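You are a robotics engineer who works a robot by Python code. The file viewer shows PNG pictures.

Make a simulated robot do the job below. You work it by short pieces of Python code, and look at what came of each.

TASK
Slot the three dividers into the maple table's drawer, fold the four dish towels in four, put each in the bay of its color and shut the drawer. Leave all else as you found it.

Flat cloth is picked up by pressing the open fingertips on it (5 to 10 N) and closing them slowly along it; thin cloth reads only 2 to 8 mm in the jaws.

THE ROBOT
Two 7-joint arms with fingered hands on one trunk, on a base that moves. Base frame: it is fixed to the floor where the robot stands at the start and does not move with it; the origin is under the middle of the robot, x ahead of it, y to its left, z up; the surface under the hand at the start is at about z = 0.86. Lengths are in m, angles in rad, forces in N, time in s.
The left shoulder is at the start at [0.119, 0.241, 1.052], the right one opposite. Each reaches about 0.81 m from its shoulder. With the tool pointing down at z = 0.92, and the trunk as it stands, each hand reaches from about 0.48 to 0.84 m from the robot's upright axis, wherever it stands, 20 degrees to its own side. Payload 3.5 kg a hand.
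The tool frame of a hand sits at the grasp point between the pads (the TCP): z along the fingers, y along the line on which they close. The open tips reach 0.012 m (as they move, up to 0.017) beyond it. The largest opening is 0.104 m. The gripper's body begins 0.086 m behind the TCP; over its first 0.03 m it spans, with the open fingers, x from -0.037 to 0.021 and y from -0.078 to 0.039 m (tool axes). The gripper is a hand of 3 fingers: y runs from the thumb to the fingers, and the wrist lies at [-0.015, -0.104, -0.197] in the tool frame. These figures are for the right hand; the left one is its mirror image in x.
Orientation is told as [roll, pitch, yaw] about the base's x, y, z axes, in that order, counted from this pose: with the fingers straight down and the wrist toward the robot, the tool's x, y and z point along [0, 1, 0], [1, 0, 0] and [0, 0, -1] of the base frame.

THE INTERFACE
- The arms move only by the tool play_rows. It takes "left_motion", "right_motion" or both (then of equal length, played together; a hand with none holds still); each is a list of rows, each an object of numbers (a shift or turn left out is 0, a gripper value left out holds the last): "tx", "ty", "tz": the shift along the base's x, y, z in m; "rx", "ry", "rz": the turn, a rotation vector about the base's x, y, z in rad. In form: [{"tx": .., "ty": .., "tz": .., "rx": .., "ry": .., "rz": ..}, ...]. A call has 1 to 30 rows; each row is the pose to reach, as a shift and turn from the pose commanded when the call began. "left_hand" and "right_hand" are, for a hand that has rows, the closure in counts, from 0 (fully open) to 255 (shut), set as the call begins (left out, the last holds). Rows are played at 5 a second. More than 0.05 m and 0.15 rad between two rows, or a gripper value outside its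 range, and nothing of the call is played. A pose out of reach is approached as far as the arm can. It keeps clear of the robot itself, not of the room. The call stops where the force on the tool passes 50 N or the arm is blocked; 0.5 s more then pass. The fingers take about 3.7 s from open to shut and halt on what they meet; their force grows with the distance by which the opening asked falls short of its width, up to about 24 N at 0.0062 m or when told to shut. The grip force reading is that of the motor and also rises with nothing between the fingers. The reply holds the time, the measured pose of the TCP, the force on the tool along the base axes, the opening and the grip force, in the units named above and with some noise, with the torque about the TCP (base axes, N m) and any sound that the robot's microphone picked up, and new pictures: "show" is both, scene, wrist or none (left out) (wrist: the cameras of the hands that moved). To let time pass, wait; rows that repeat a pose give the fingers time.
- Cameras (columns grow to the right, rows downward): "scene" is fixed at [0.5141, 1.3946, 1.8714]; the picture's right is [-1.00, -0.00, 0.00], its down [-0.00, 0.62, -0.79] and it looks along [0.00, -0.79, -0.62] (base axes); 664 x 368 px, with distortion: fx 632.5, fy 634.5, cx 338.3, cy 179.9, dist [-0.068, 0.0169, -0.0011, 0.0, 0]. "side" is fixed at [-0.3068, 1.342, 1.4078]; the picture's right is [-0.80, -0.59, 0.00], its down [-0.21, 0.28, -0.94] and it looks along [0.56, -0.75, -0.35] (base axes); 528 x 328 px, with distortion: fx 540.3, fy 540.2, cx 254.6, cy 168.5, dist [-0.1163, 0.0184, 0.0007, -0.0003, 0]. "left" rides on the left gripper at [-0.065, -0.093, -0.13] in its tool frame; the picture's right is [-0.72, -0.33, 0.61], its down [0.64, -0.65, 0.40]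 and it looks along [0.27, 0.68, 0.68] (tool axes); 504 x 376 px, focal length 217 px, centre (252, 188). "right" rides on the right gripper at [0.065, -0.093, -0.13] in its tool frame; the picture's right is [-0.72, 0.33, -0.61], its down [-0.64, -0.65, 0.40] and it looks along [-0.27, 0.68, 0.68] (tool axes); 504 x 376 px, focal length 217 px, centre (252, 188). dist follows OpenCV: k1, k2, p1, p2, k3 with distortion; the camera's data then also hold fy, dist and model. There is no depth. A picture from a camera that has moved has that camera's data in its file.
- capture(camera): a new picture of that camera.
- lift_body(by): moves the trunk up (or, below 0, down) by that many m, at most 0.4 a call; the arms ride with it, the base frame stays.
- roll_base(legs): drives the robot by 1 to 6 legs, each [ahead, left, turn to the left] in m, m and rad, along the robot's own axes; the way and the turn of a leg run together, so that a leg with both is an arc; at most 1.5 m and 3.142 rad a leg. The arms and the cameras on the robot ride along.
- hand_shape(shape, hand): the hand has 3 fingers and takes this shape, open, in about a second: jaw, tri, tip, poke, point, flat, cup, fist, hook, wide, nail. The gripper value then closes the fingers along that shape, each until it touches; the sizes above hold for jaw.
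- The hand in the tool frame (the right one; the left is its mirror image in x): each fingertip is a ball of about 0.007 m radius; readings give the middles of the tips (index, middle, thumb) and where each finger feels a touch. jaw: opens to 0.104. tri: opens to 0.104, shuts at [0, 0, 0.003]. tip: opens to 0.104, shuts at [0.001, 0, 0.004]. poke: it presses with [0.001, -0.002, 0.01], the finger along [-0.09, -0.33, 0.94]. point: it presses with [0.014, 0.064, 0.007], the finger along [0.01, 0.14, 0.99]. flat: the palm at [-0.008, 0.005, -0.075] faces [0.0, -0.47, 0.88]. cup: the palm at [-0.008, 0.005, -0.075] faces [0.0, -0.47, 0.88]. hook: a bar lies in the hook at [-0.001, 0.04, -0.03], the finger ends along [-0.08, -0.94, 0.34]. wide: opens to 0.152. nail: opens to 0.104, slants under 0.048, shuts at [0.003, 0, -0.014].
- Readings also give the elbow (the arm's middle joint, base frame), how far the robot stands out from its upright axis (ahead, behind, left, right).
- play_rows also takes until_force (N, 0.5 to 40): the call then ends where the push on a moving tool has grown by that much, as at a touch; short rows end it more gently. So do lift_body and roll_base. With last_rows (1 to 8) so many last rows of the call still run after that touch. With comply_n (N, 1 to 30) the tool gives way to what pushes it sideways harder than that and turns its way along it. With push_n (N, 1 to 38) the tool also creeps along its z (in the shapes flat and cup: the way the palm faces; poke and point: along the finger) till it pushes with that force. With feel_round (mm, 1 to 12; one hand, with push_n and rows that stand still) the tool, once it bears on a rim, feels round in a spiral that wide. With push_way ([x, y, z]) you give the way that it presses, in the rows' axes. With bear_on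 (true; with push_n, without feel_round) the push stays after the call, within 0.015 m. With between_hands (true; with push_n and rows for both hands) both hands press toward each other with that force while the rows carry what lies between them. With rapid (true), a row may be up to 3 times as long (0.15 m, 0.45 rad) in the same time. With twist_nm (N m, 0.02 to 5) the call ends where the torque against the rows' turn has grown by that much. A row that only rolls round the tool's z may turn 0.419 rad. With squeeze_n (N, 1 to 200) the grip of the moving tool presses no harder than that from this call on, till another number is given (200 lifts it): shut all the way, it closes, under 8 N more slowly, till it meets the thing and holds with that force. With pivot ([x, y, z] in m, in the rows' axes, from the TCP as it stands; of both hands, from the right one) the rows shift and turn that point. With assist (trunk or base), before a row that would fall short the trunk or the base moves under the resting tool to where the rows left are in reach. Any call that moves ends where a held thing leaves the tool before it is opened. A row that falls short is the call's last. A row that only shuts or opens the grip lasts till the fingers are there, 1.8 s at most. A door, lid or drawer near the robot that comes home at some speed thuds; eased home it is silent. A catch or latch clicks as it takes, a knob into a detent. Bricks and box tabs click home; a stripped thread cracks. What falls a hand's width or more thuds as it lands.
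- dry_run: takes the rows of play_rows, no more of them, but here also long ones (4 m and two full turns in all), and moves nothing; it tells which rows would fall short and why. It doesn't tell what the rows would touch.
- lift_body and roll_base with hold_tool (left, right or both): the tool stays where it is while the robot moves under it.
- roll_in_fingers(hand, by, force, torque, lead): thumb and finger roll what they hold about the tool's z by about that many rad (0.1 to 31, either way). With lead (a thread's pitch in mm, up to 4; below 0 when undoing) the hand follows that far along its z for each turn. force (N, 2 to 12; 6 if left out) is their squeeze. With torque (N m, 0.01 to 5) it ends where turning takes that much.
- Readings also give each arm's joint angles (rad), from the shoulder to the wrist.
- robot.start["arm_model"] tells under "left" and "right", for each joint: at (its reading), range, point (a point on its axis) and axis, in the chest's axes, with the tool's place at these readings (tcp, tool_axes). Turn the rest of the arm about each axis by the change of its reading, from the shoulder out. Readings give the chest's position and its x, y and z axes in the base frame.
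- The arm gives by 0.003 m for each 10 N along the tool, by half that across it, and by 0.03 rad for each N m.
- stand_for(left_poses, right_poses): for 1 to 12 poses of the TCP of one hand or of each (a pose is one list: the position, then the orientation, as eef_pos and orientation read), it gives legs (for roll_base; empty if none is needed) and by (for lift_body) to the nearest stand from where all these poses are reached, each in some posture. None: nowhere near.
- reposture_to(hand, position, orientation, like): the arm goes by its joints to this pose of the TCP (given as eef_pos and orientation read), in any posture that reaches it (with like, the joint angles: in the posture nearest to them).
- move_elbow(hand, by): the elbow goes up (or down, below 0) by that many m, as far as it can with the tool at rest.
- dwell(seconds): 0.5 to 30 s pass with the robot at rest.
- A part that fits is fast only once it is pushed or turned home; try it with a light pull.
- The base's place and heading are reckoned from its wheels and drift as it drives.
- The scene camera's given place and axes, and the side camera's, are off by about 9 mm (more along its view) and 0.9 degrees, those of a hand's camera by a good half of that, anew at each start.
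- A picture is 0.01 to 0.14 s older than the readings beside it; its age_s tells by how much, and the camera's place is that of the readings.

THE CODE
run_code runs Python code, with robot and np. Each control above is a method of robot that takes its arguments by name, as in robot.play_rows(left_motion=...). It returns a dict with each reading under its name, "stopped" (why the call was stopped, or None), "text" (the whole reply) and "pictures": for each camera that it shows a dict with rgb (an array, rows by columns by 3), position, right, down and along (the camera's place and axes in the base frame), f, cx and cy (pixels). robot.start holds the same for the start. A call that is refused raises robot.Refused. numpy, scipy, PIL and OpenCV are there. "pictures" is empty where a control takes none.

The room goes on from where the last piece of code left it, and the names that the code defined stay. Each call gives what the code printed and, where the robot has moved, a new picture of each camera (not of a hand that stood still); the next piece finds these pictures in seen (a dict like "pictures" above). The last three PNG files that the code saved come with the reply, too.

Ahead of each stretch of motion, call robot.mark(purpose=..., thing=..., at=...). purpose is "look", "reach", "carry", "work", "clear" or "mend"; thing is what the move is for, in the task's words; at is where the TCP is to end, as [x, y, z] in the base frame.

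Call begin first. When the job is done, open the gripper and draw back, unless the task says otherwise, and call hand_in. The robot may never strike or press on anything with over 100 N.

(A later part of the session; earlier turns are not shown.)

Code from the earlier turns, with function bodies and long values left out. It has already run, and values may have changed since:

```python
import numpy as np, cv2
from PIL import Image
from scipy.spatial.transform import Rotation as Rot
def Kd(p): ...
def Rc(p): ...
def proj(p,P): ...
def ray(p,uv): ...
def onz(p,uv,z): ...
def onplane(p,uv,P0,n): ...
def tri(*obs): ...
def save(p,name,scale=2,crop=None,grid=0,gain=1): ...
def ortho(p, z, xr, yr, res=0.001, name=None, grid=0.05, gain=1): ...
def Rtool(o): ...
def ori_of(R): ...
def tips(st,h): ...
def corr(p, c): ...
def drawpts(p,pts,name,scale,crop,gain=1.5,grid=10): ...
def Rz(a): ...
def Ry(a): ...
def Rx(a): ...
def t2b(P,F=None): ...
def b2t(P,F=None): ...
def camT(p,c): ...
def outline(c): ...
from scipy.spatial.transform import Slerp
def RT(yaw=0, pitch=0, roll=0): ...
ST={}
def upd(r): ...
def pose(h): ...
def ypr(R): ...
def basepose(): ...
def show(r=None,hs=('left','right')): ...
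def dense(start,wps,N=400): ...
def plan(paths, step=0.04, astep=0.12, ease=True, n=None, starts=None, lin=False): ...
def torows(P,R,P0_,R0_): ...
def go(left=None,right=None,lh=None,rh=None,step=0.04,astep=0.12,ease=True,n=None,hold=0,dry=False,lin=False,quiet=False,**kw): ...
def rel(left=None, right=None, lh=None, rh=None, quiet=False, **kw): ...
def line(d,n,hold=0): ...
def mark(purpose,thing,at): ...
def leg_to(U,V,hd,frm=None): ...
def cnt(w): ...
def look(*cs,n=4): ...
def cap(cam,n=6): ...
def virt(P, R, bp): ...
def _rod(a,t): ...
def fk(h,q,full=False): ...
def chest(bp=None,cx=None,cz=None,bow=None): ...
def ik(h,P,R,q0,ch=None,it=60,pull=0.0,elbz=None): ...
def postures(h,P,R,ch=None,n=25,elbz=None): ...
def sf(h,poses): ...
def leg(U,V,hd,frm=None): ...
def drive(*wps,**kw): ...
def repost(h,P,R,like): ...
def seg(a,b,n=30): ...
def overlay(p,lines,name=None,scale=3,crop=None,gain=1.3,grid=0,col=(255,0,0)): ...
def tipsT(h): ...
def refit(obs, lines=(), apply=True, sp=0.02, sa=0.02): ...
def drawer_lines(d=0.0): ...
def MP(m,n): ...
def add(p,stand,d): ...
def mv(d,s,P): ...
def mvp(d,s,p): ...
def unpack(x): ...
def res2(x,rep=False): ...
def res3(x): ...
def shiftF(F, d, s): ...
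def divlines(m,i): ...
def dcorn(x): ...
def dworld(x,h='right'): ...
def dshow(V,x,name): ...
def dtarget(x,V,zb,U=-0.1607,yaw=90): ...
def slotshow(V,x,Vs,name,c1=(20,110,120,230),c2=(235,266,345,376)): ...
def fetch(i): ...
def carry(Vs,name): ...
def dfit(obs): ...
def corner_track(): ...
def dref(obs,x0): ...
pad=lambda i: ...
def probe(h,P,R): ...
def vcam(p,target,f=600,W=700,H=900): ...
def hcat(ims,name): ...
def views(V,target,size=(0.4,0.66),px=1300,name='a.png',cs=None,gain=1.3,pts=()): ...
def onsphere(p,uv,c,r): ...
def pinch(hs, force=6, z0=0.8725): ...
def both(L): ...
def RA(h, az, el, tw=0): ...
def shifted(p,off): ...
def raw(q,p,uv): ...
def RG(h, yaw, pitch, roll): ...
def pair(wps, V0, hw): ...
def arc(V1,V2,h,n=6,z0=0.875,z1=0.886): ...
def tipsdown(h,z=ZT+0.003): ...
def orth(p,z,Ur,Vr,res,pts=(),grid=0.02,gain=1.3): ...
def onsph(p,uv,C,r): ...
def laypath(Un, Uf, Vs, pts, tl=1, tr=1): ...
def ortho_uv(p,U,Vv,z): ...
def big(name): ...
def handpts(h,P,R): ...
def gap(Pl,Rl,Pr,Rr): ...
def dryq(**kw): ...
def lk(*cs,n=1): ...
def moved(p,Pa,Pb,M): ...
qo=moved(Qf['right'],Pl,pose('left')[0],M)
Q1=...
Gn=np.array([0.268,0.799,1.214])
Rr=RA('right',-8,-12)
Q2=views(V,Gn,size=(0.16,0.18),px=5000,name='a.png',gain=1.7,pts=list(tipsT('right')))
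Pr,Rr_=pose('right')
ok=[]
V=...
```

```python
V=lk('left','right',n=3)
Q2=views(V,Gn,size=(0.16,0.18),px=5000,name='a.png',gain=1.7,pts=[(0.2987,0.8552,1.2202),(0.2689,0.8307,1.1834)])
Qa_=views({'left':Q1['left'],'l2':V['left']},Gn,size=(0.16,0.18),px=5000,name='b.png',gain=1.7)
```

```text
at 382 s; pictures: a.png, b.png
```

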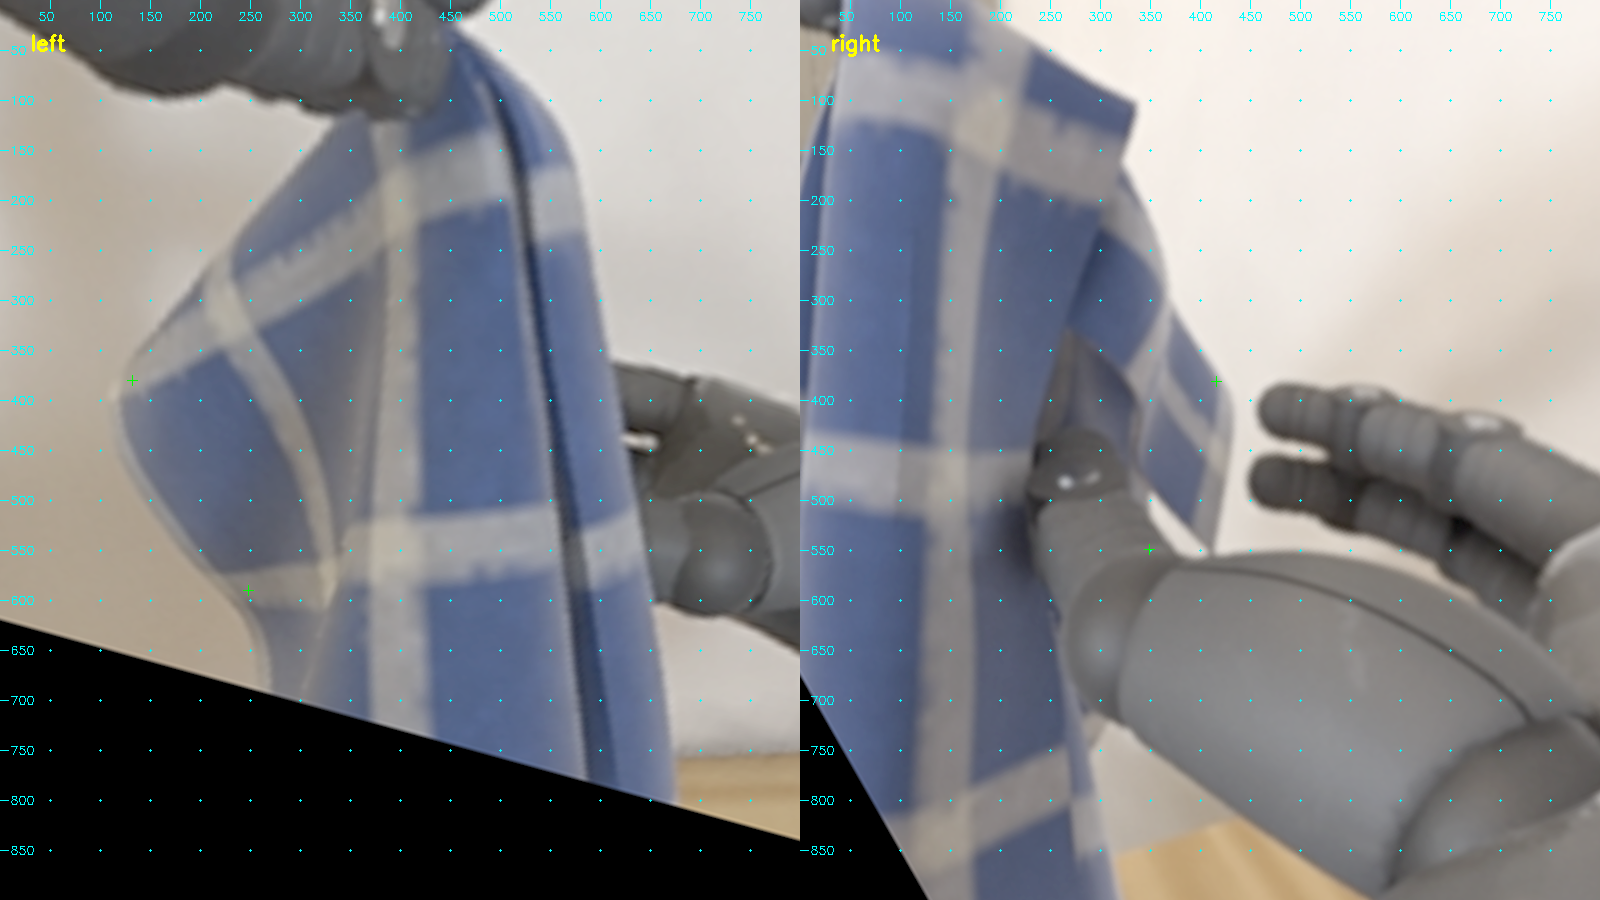

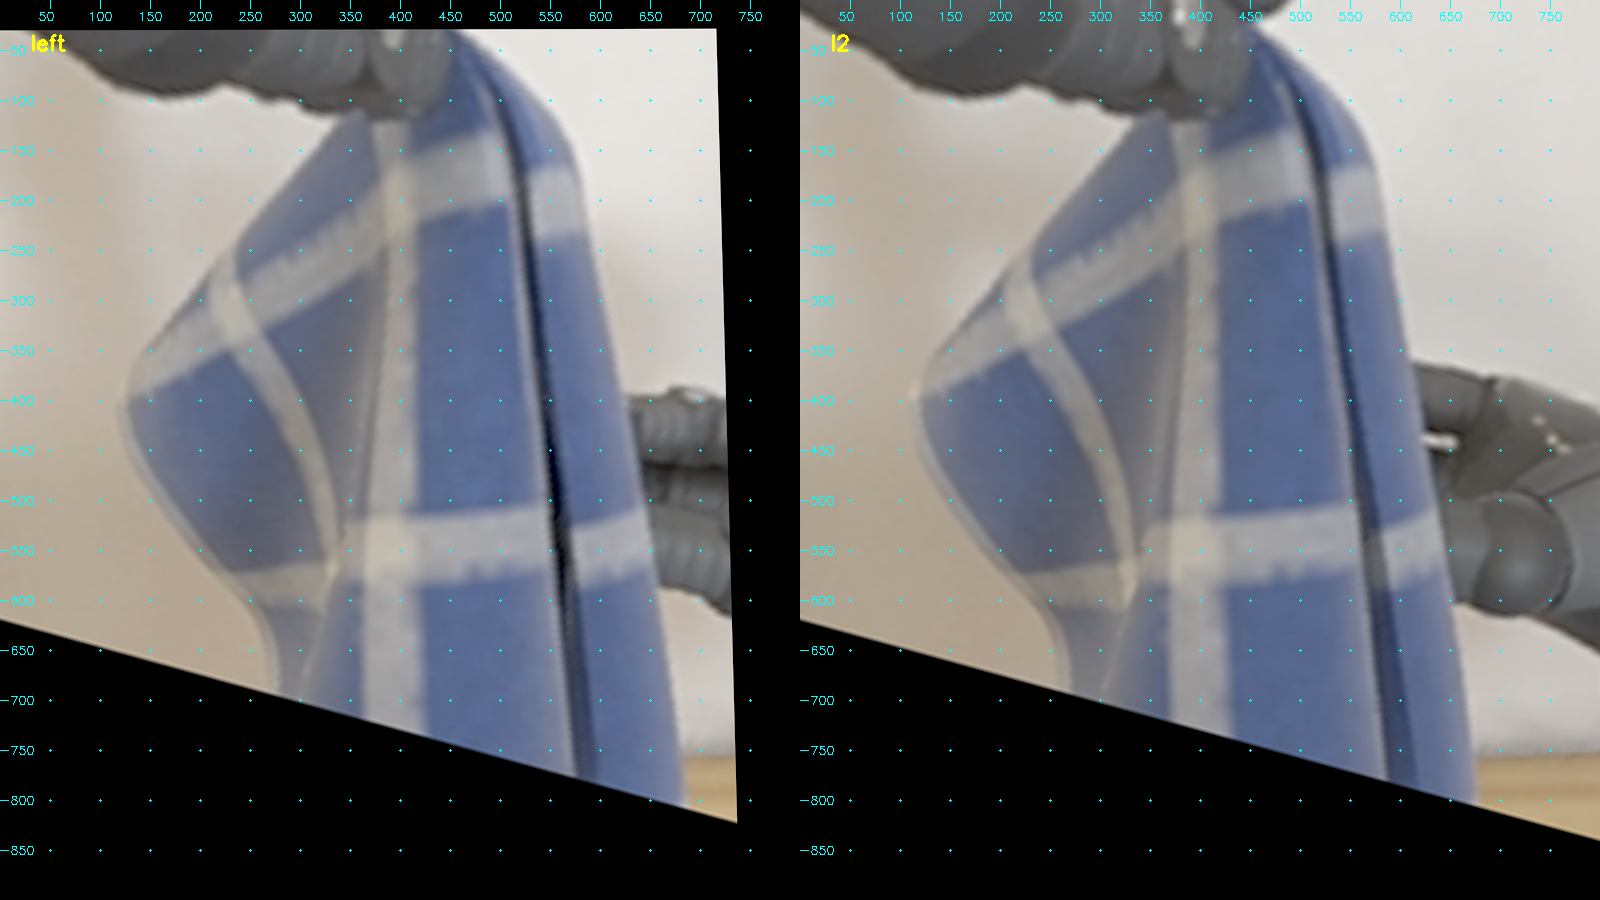

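```python
go(right=[((0.272,0.813,1.213),RA('right',-4,-12))],quiet=True)
rel(right=[(0,0,0)]*2,rh=255); print(ST['right_fingertips'])
V=lk('left','right',n=1)
Q3=views(V,Gn,size=(0.16,0.18),px=5000,name='a.png',gain=1.7,pts=list(tipsT('right')))
```

```text
t=385.3 stopped=None base [-0.37   0.861 -0.068] chest z 1.0546
  right [0.2716 0.8125 1.213 ] [  4.3  -0.2 102.1] F [-1.5 -2.2 -4. ] w 0.0 gf 24.0 elb [-0.    0.44  1.03] q [1.72, 0.7, -1.01, 1.62, 1.87, -0.33, 1.35]
  | right joints allow a turn about the tool's z of: [1.571, -1.745]
[[0.0071, 0.0019, 0.0034], [-0.0101, 0.0011, 0.0041], [-0.002, -0.0065, 0.0042]]
at 386 s; pictures: scene, right, side, a.png
```

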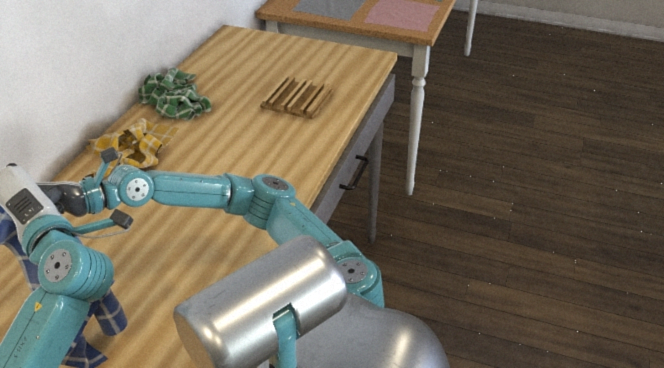

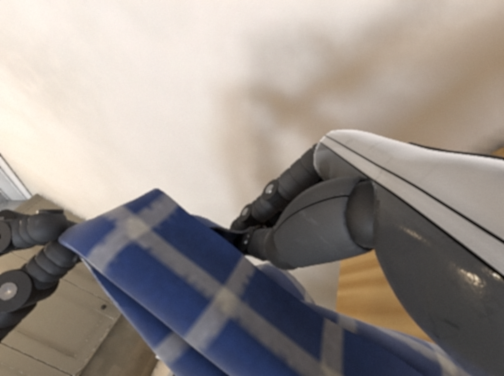

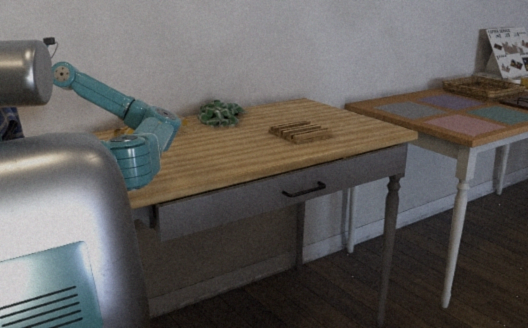

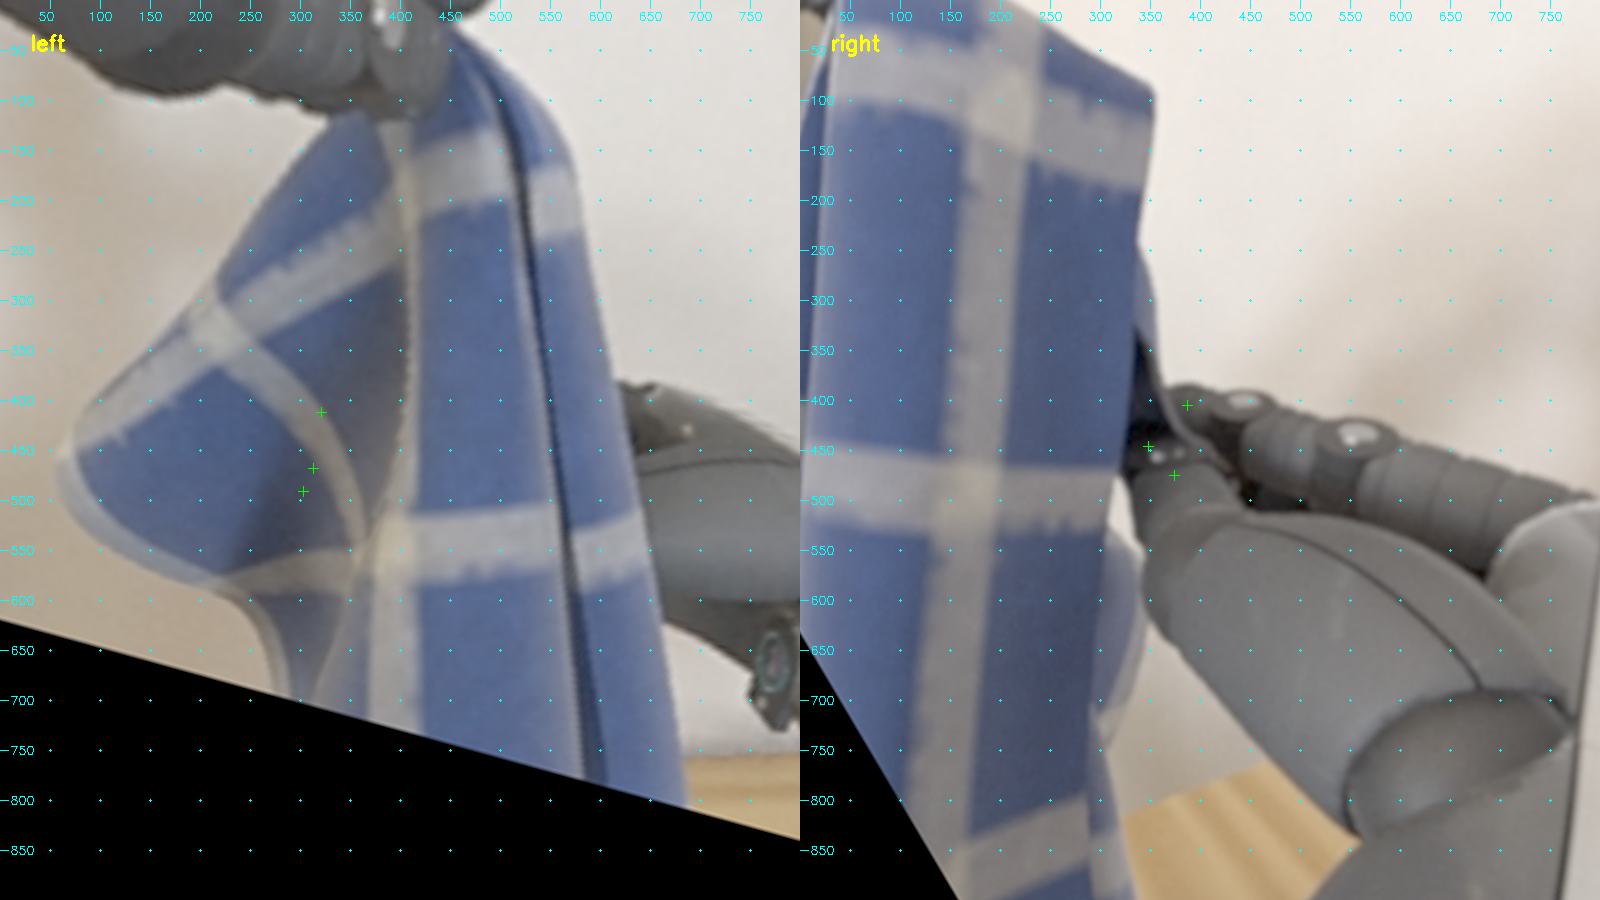

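```python
def sl(Ra,Rb,t): return Slerp([0,1],Rot.from_matrix([Ra,Rb]))(t).as_matrix()
Pl,Rl=pose('left'); Pr,Rr=pose('right')
RlT=RA('left',-10,15); RrT=RG('right',12,22,48)
L=[((0.195,0.835,1.305),sl(Rl,RlT,0.15)),((0.18,0.93,1.28),sl(Rl,RlT,0.55)),((0.17,1.0,1.22),RlT)]
R=[((0.272,0.785,1.225),sl(Rr,RrT,0.12)),((0.225,0.76,1.33),sl(Rr,RrT,0.55)),((0.13,0.77,1.44),RrT)]
t=dryq(left=L,right=R); print(t)
if 'every' in t:
    mark('carry','blue dish towel',R[-1][0])
    rel(left=[(0,0,0)],lh=cnt(0.02),quiet=True)
    go(left=L,right=R,lh=cnt(0.036),step=0.03)
    V=lk('left','scene',n=1); V=lk('left','right','scene',n=1)
    Q=views({c:V[c] for c in('left','scene','right')},(0.13,0.77,1.16),size=(0.36,0.62),px=1700,name='a.png',gain=1.7)
```

```text
every row is in reach
t=390.4 stopped=None base [-0.37   0.861 -0.068] chest z 1.0551
  left [0.1705 1.     1.2198] [-10.    0.1 -74.8] F [-0.   1.4  0.6] w 0.0325 gf 0.1 elb [-0.    1.27  1.  ] q [1.56, 0.61, -0.24, 1.72, 1.64, -1.39, 1.28]
  right [0.1305 0.7694 1.4392] [11.8 22.2 47.9] F [ 0.2  0.1 -2.7] w 0.0 gf 23.9 elb [-0.06  0.51  1.26] q [2.63, 0.47, -0.96, 1.0, 1.81, -1.39, 0.86]
  | left joints allow a turn about the tool's z of: [2.269, -1.571]
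  | right joints allow a turn about the tool's z of: [0.698, -1.047]
at 393 s; pictures: scene, right, left, side, a.png
```

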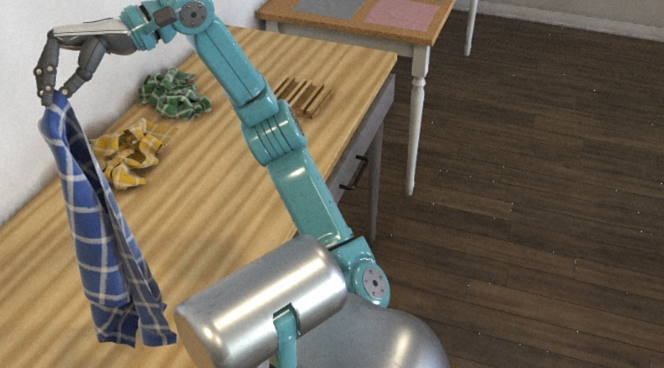

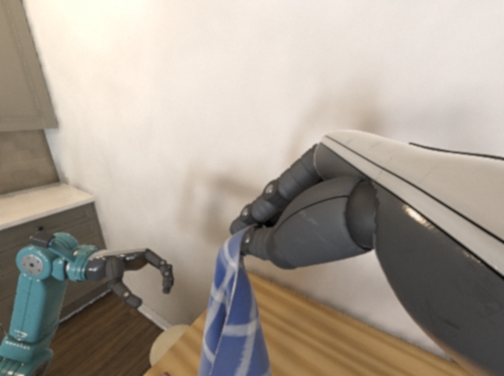

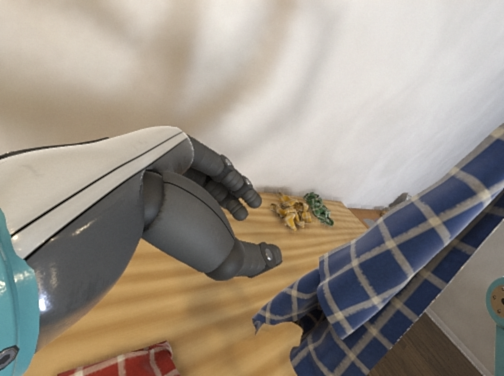

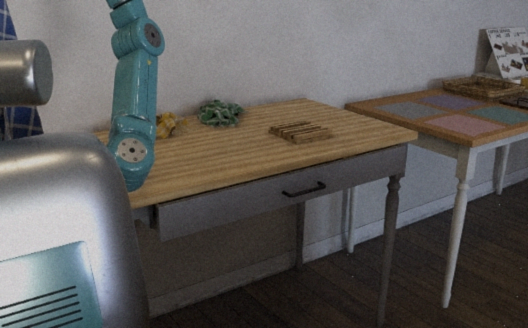

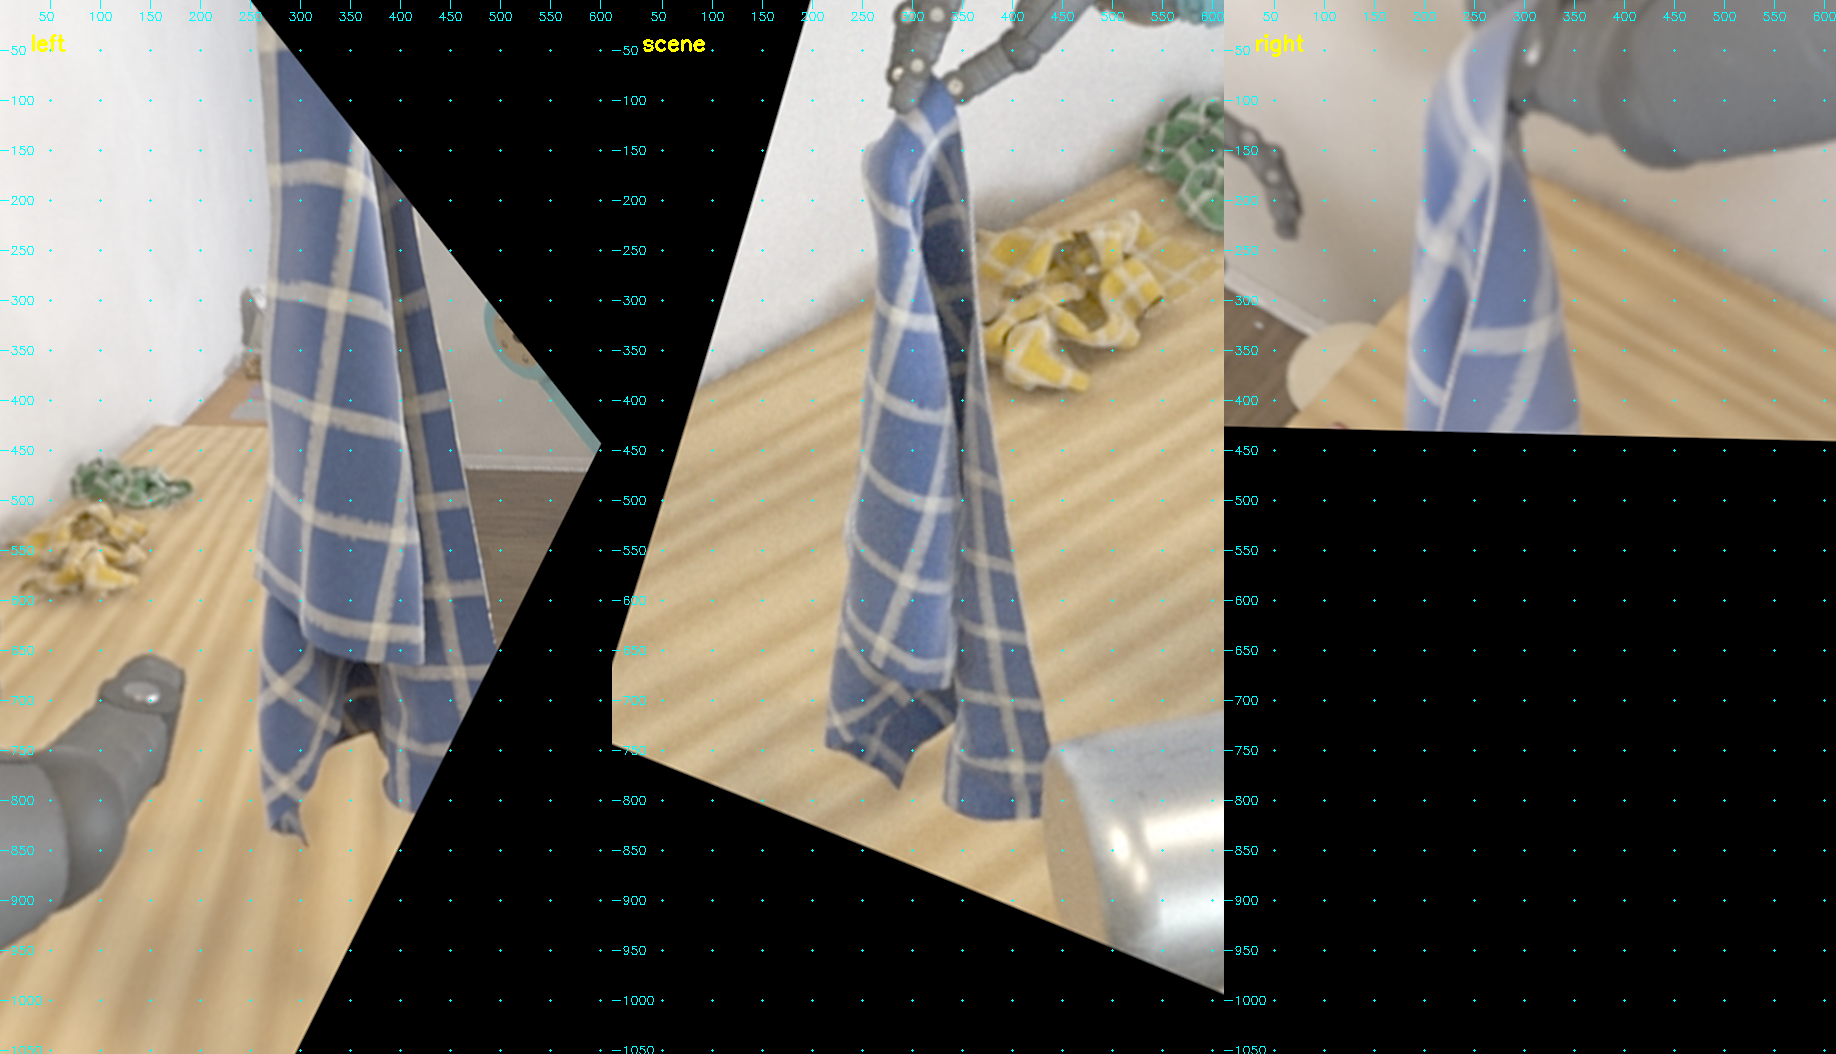

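```python
V=lk('left','scene',n=3)
Q1=views(V,(0.11,0.80,1.15),size=(0.2,0.24),px=4000,name='a.png',gain=1.7)
im1=overlay(V['scene'],list(tipsT('right')),None,8,(15,65,95,125)); Image.fromarray(im1).save('b.png')
```

```text
at 396 s; pictures: a.png, b.png
```

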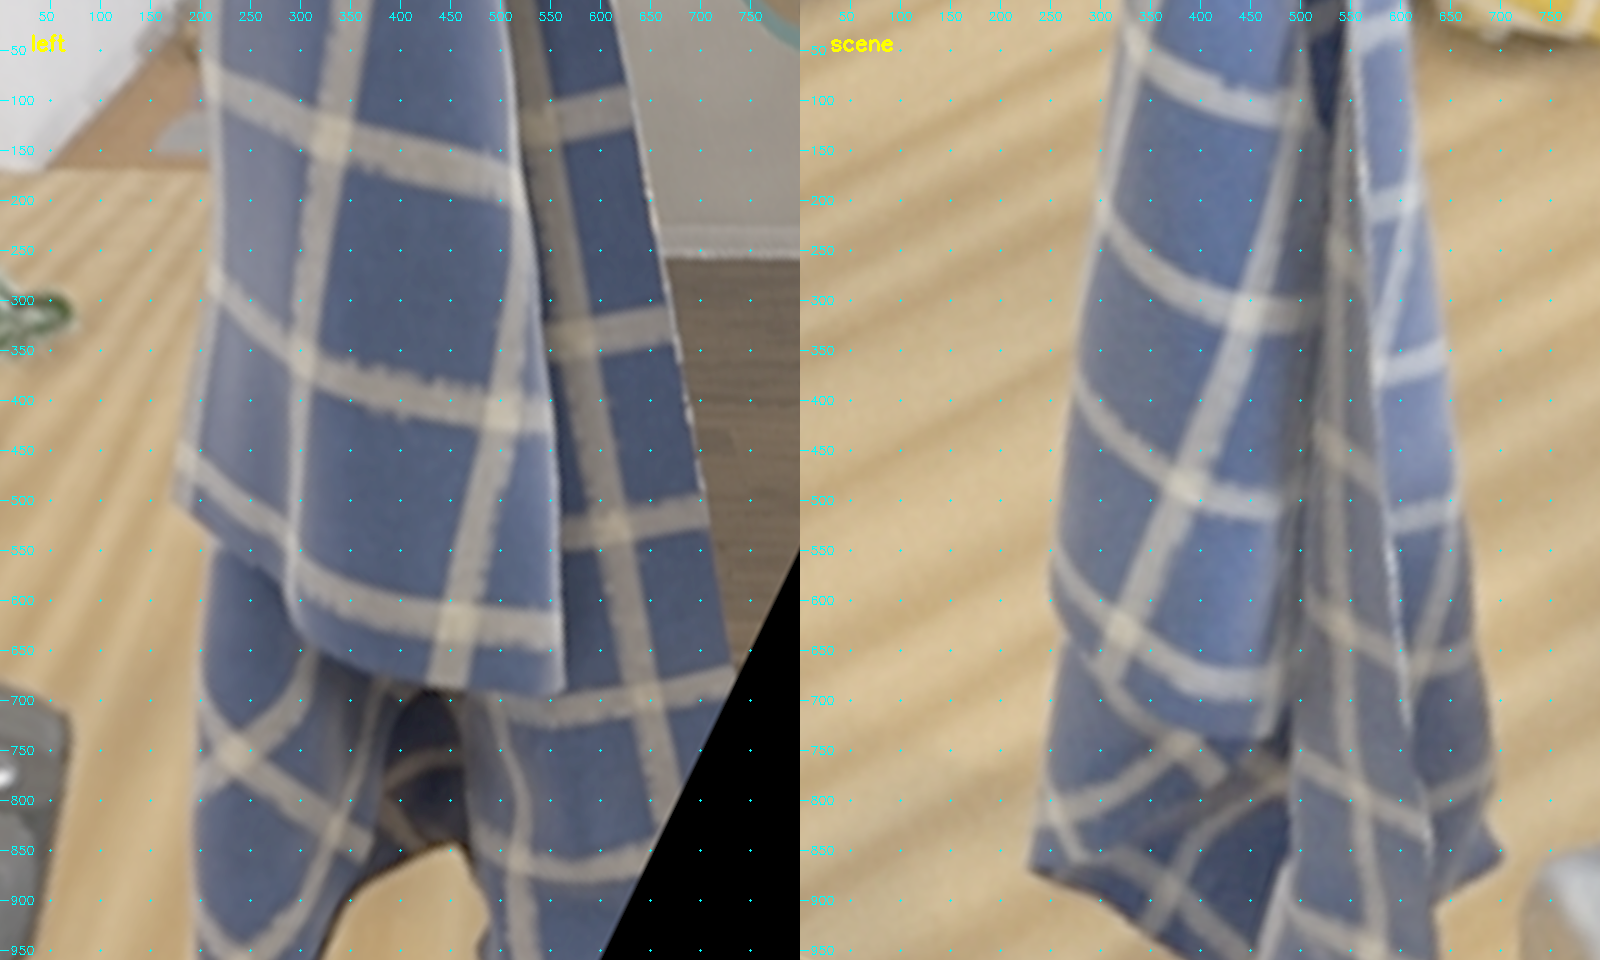

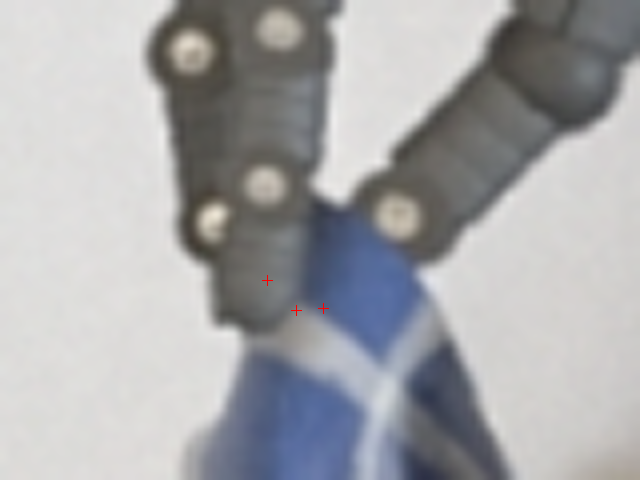

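```python
for n,a,b in[('C',(562,690),(487,738)),('x1',(455,620),(318,632)),('x1b',(440,685),(300,682)),('x2',(500,412),(385,485)),('x3',(515,190),(447,312)),('e1',(558,632),(492,682)),('e2',(548,420),(505,510)),
             ('L1',(700,505),(583,480)),('L1x',(618,530),(532,450)),('L2x',(650,700),(535,630)),('L2',(728,680),(603,660))]:
    X,e=tri((Q1['left'],a),(Q1['scene'],b)); print(n,X.round(3),e,np.linalg.norm(X-pose('right')[0]).round(3))
print(V['left']['position'])
```

```text
C [0.068 0.809 1.095] [2.6, 2.6] 0.352
x1 [0.095 0.84  1.135] [0.8, 0.7] 0.315
x1b [0.098 0.844 1.118] [3.8, 3.5] 0.331
x2 [0.086 0.826 1.181] [0.9, 0.8] 0.268
x3 [0.084 0.808 1.227] [1.2, 1.1] 0.221
e1 [0.07  0.805 1.111] [4.1, 4.1] 0.336
e2 [0.073 0.799 1.166] [3.2, 3.3] 0.281
L1 [0.047 0.798 1.164] [86.1, 87.3] 0.289
L1x [0.067 0.796 1.157] [90.2, 91.7] 0.291
L2x [0.055 0.808 1.114] [83.5, 84.0] 0.336
L2 [0.035 0.804 1.117] [80.3, 81.7] 0.338
[0.0944 1.1237 1.3146]
at 396 s; pictures: none, as the robot has not moved
```

```python
Pr,Rr=pose('right'); qr=np.array(ST['right_joint angles'])
for Pn in[(0.13,0.77,1.44),(0.13,0.68,1.44),(0.2,0.77,1.38),(0.2,0.68,1.38),(0.25,0.72,1.33),(0.13,0.6,1.42)]:
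    s=''; q=qr
    for th_ in(-20,-40,-60,-80,-100,-120):
        q,e,elb,m=ik('right',Pn,Rz(np.radians(th_))@Rr,q,None,120,0.3); s+=' %d:%s'%(th_,'%.2f'%m if e<0.002 else '--')
    print(Pn,s,q.round(1))
for Pn in[(0.13,0.77,1.44),(0.2,0.72,1.38),(0.15,0.68,1.42)]:
    for th_ in(-60,-80,-100):
        print(Pn,th_,dryq(right=[(Pn,Rz(np.radians(th_/2))@Rr),(Pn,Rz(np.radians(th_))@Rr)])[:150])
```

```text
(0.13, 0.77, 1.44)  -20:0.36 -40:0.24 -60:0.11 -80:-- -100:-- -120:-- [ 2.9 -0.3 -1.5  0.3  0.4 -2.   1.6]
(0.13, 0.68, 1.44)  -20:0.36 -40:0.26 -60:0.11 -80:-- -100:-- -120:-- [ 2.9 -0.3 -1.5  0.3  0.4 -2.   1.6]
(0.2, 0.77, 1.38)  -20:0.55 -40:0.41 -60:0.22 -80:0.07 -100:-- -120:-- [ 2.7 -0.4 -1.8  0.   0.7 -1.9  1.7]
(0.2, 0.68, 1.38)  -20:0.56 -40:0.43 -60:0.24 -80:0.07 -100:-- -120:-- [ 2.7 -0.3 -1.5  0.2  0.4 -2.   1.7]
(0.25, 0.72, 1.33)  -20:0.70 -40:0.53 -60:0.31 -80:0.13 -100:0.01 -120:-- [ 2.6 -0.3 -1.7  0.3  0.6 -2.   1.9]
(0.13, 0.6, 1.42)  -20:0.38 -40:0.29 -60:0.13 -80:-- -100:-- -120:-- [ 3.   0.1 -2.   1.   1.2 -2.   1.9]
(0.13, 0.77, 1.44) -60 every row is in reach
(0.13, 0.77, 1.44) -80 every row is in reach
(0.13, 0.77, 1.44) -100 right hand would fall short: row 13, 14, 15, 16 (row 13: joint 1, 6 at its end (1 is at the shoulder); short by 0.001 m and 0.07 rad; the last pose is
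(0.2, 0.72, 1.38) -60 every row is in reach
(0.2, 0.72, 1.38) -80 every row is in reach
(0.2, 0.72, 1.38) -100 every row is in reach
(0.15, 0.68, 1.42) -60 every row is in reach
(0.15, 0.68, 1.42) -80 every row is in reach
(0.15, 0.68, 1.42) -100 right hand would fall short: row 14, 15, 16 (row 14: joint 1, 6 at its end (1 is at the shoulder); short by 0.002 m and 0.052 rad; the last pose is in
at 396 s; pictures: scene, side
```

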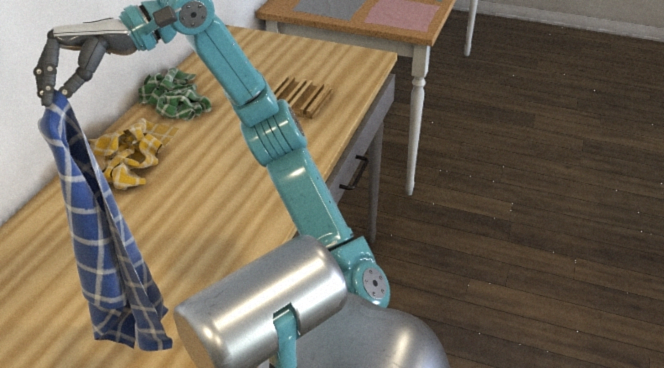

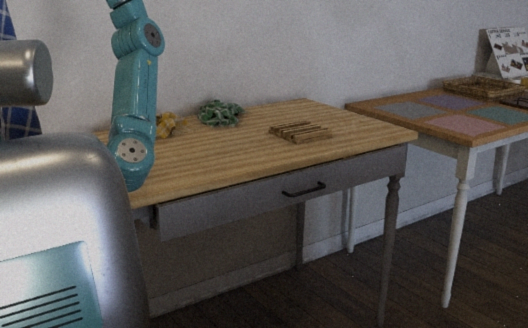

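```python
Pn=np.array([0.175,0.755,1.425]); M=Rz(np.radians(-90))
Cp=Pn+M@(np.array([0.07,0.83,1.12])-Pr); print(Cp)
Rl=RA('left',-5,10)
L=[(Cp+[0.01,0.13,0.035],Rl)]; R=[((0.15,0.76,1.435),Rz(np.radians(-45))@Rr),(Pn,M@Rr)]
t=dryq(left=L,right=R); print(t)
if 'every' in t:
    mark('reach','blue dish towel',Cp)
    go(left=L,right=R,step=0.03,astep=0.11)
    for i in range(3): V=lk('left','scene',n=1)
    Q1=views(V,Cp+[-0.02,0,0.02],size=(0.24,0.3),px=3300,name='a.png',gain=1.7,pts=[Cp]+list(tipsT('left')))
```

```text
[0.2356 0.8155 1.1058]
every row is in reach
t=400.0 stopped=None base [-0.37   0.861 -0.068] chest z 1.0542
  left [0.2453 0.9458 1.1405] [ -5.1  -0.1 -79.9] F [-0.3  1.6  0. ] w 0.0325 gf 0.0 elb [0.   1.23 0.94] q [1.36, 0.48, -0.33, 1.7, 1.42, -1.13, 1.22]
  right [0.1749 0.7551 1.4257] [-77.8  22.3  47.6] F [-1.8  0.2 -3.4] w 0.0 gf 23.5 elb [-0.1   0.68  1.31] q [2.91, -0.1, -1.5, 0.71, 0.91, -1.98, 1.74]
  | left joints allow a turn about the tool's z of: [2.094, -1.745]
  | right joints allow a turn about the tool's z of: [0.175, -2.618]
at 403 s; pictures: scene, right, left, side, a.png
```

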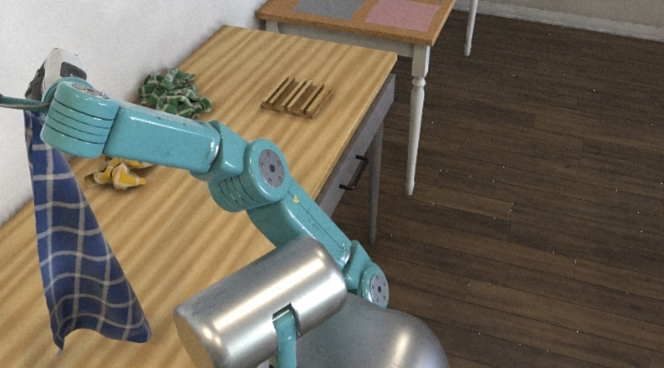

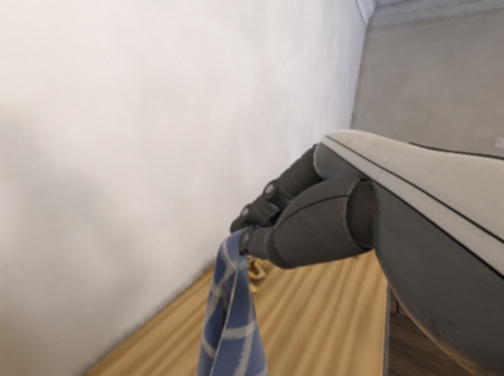

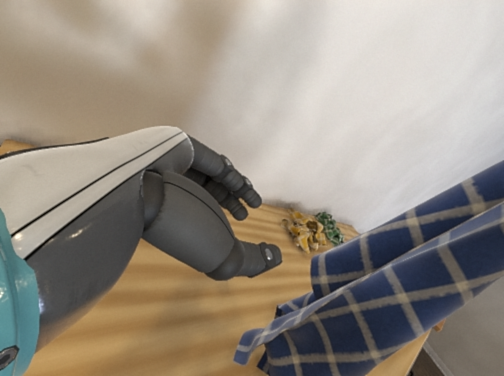

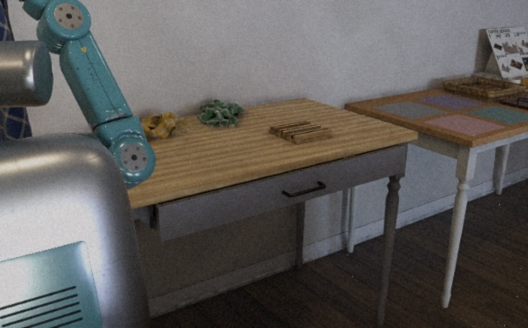

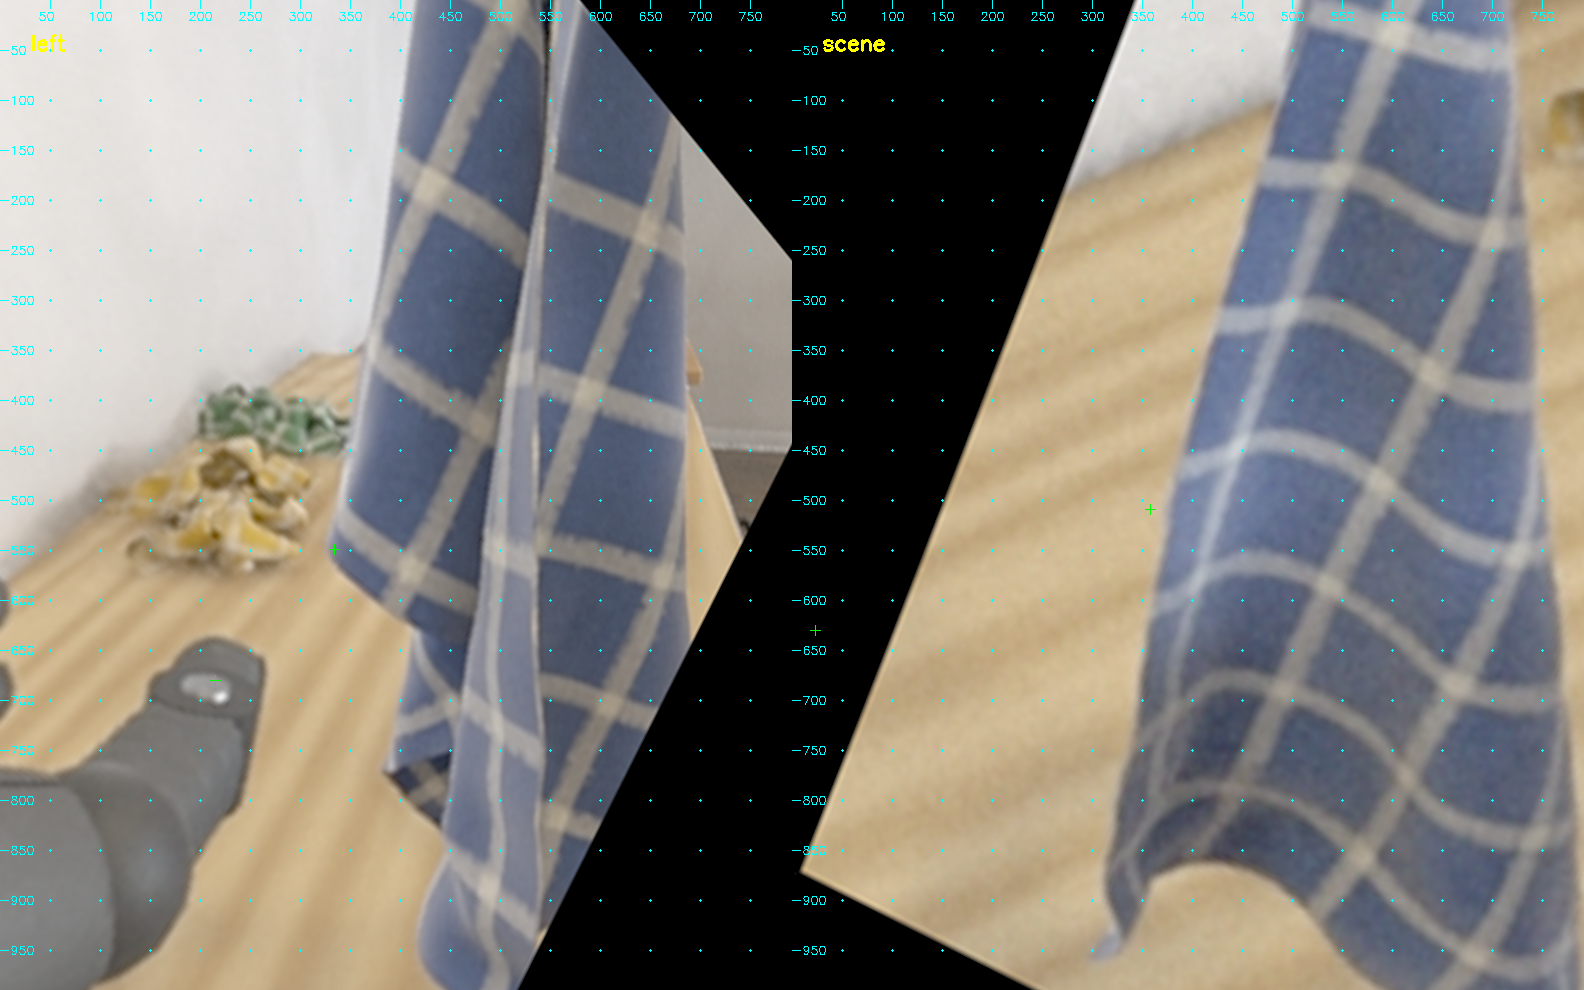

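```python
V=lk('left','scene',n=3)
Q1=views(V,(0.19,0.83,0.99),size=(0.26,0.28),px=3200,name='a.png',gain=1.7)
```

```text
at 403 s; pictures: a.png
```

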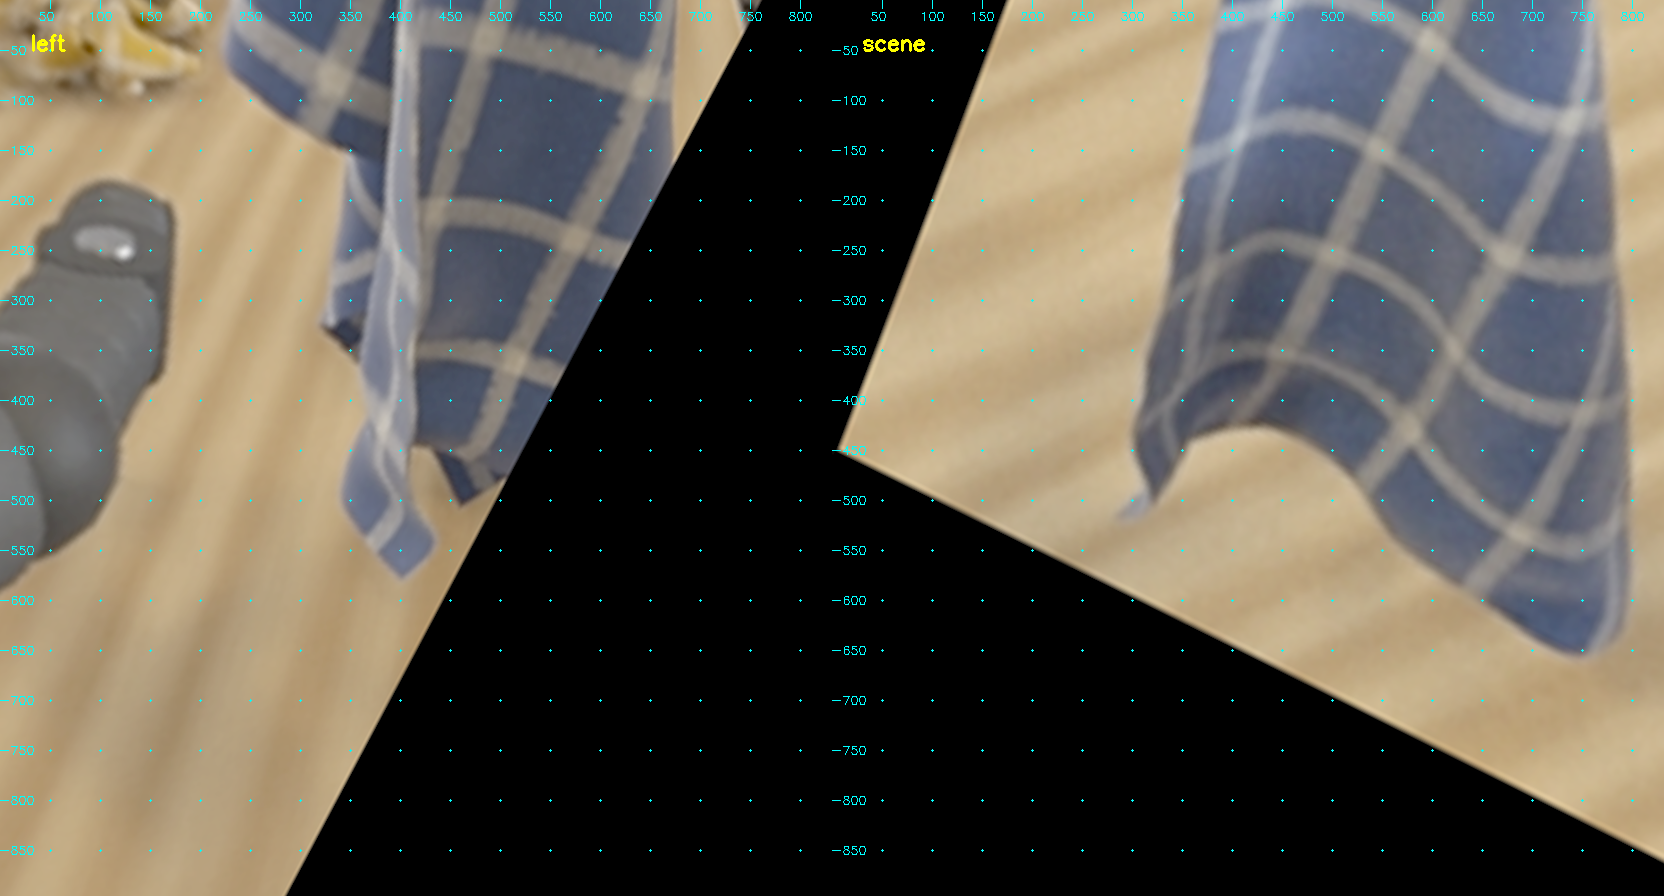

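```python
for n,a,b in[('tip',(402,578),(285,520)),('k1',(435,540),(322,497)),('k2',(345,500),(303,445)),('x',(382,432),(330,400)),('x2',(402,250),(368,272)),('e2',(378,262),(332,300)),('x3',(410,60),(403,140)),('hem',(415,445),(370,435))]:
    X,e=tri((Q1['left'],a),(Q1['scene'],b)); print(n,X.round(3),e,np.linalg.norm(X-pose('right')[0]).round(3))
print(V['left']['position'])
```

```text
tip [0.188 0.882 0.992] [3.8, 3.4] 0.452
k1 [0.18  0.874 1.002] [9.2, 8.3] 0.44
k2 [0.207 0.861 0.997] [0.2, 0.2] 0.443
x [0.196 0.858 1.023] [2.7, 2.4] 0.416
x2 [0.192 0.846 1.075] [3.0, 2.5] 0.363
e2 [0.194 0.858 1.075] [15.1, 12.1] 0.366
x3 [0.192 0.833 1.118] [8.9, 6.8] 0.318
hem [0.188 0.849 1.01 ] [0.3, 0.3] 0.426
[0.1604 1.0702 1.2254]
at 403 s; pictures: none, as the robot has not moved
```

```python
G=np.array([0.195,0.86,1.005]); Rl=RA('left',-3,14)
t=dryq(left=[(G-Rl[:,2]*0.07,Rl),(G,Rl)]); print(t)
if 'every' in t:
    mark('reach','blue dish towel',G)
    go(left=[(G-Rl[:,2]*0.07,Rl)],lh=cnt(0.04),step=0.03)
    V=lk('left','scene',n=3)
    Q2=views(V,G,size=(0.16,0.18),px=5000,name='a.png',gain=1.7,pts=[G,(0.188,0.882,0.992),(0.196,0.858,1.023)]+list(tipsT('left')))
```

```text
every row is in reach
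t=404.4 stopped=None base [-0.37   0.861 -0.068] chest z 1.0542
  left [0.1975 0.9275 1.0226] [ -2.9  -0.  -76.3] F [-0.6  0.8  0.8] w 0.0372 gf 0.0 elb [-0.06  1.25  0.87] q [0.98, 0.56, -0.34, 2.04, 1.24, -1.0, 1.27]
  | left joints allow a turn about the tool's z of: [3.316, -2.793]
at 405 s; pictures: scene, left, side, a.png
```

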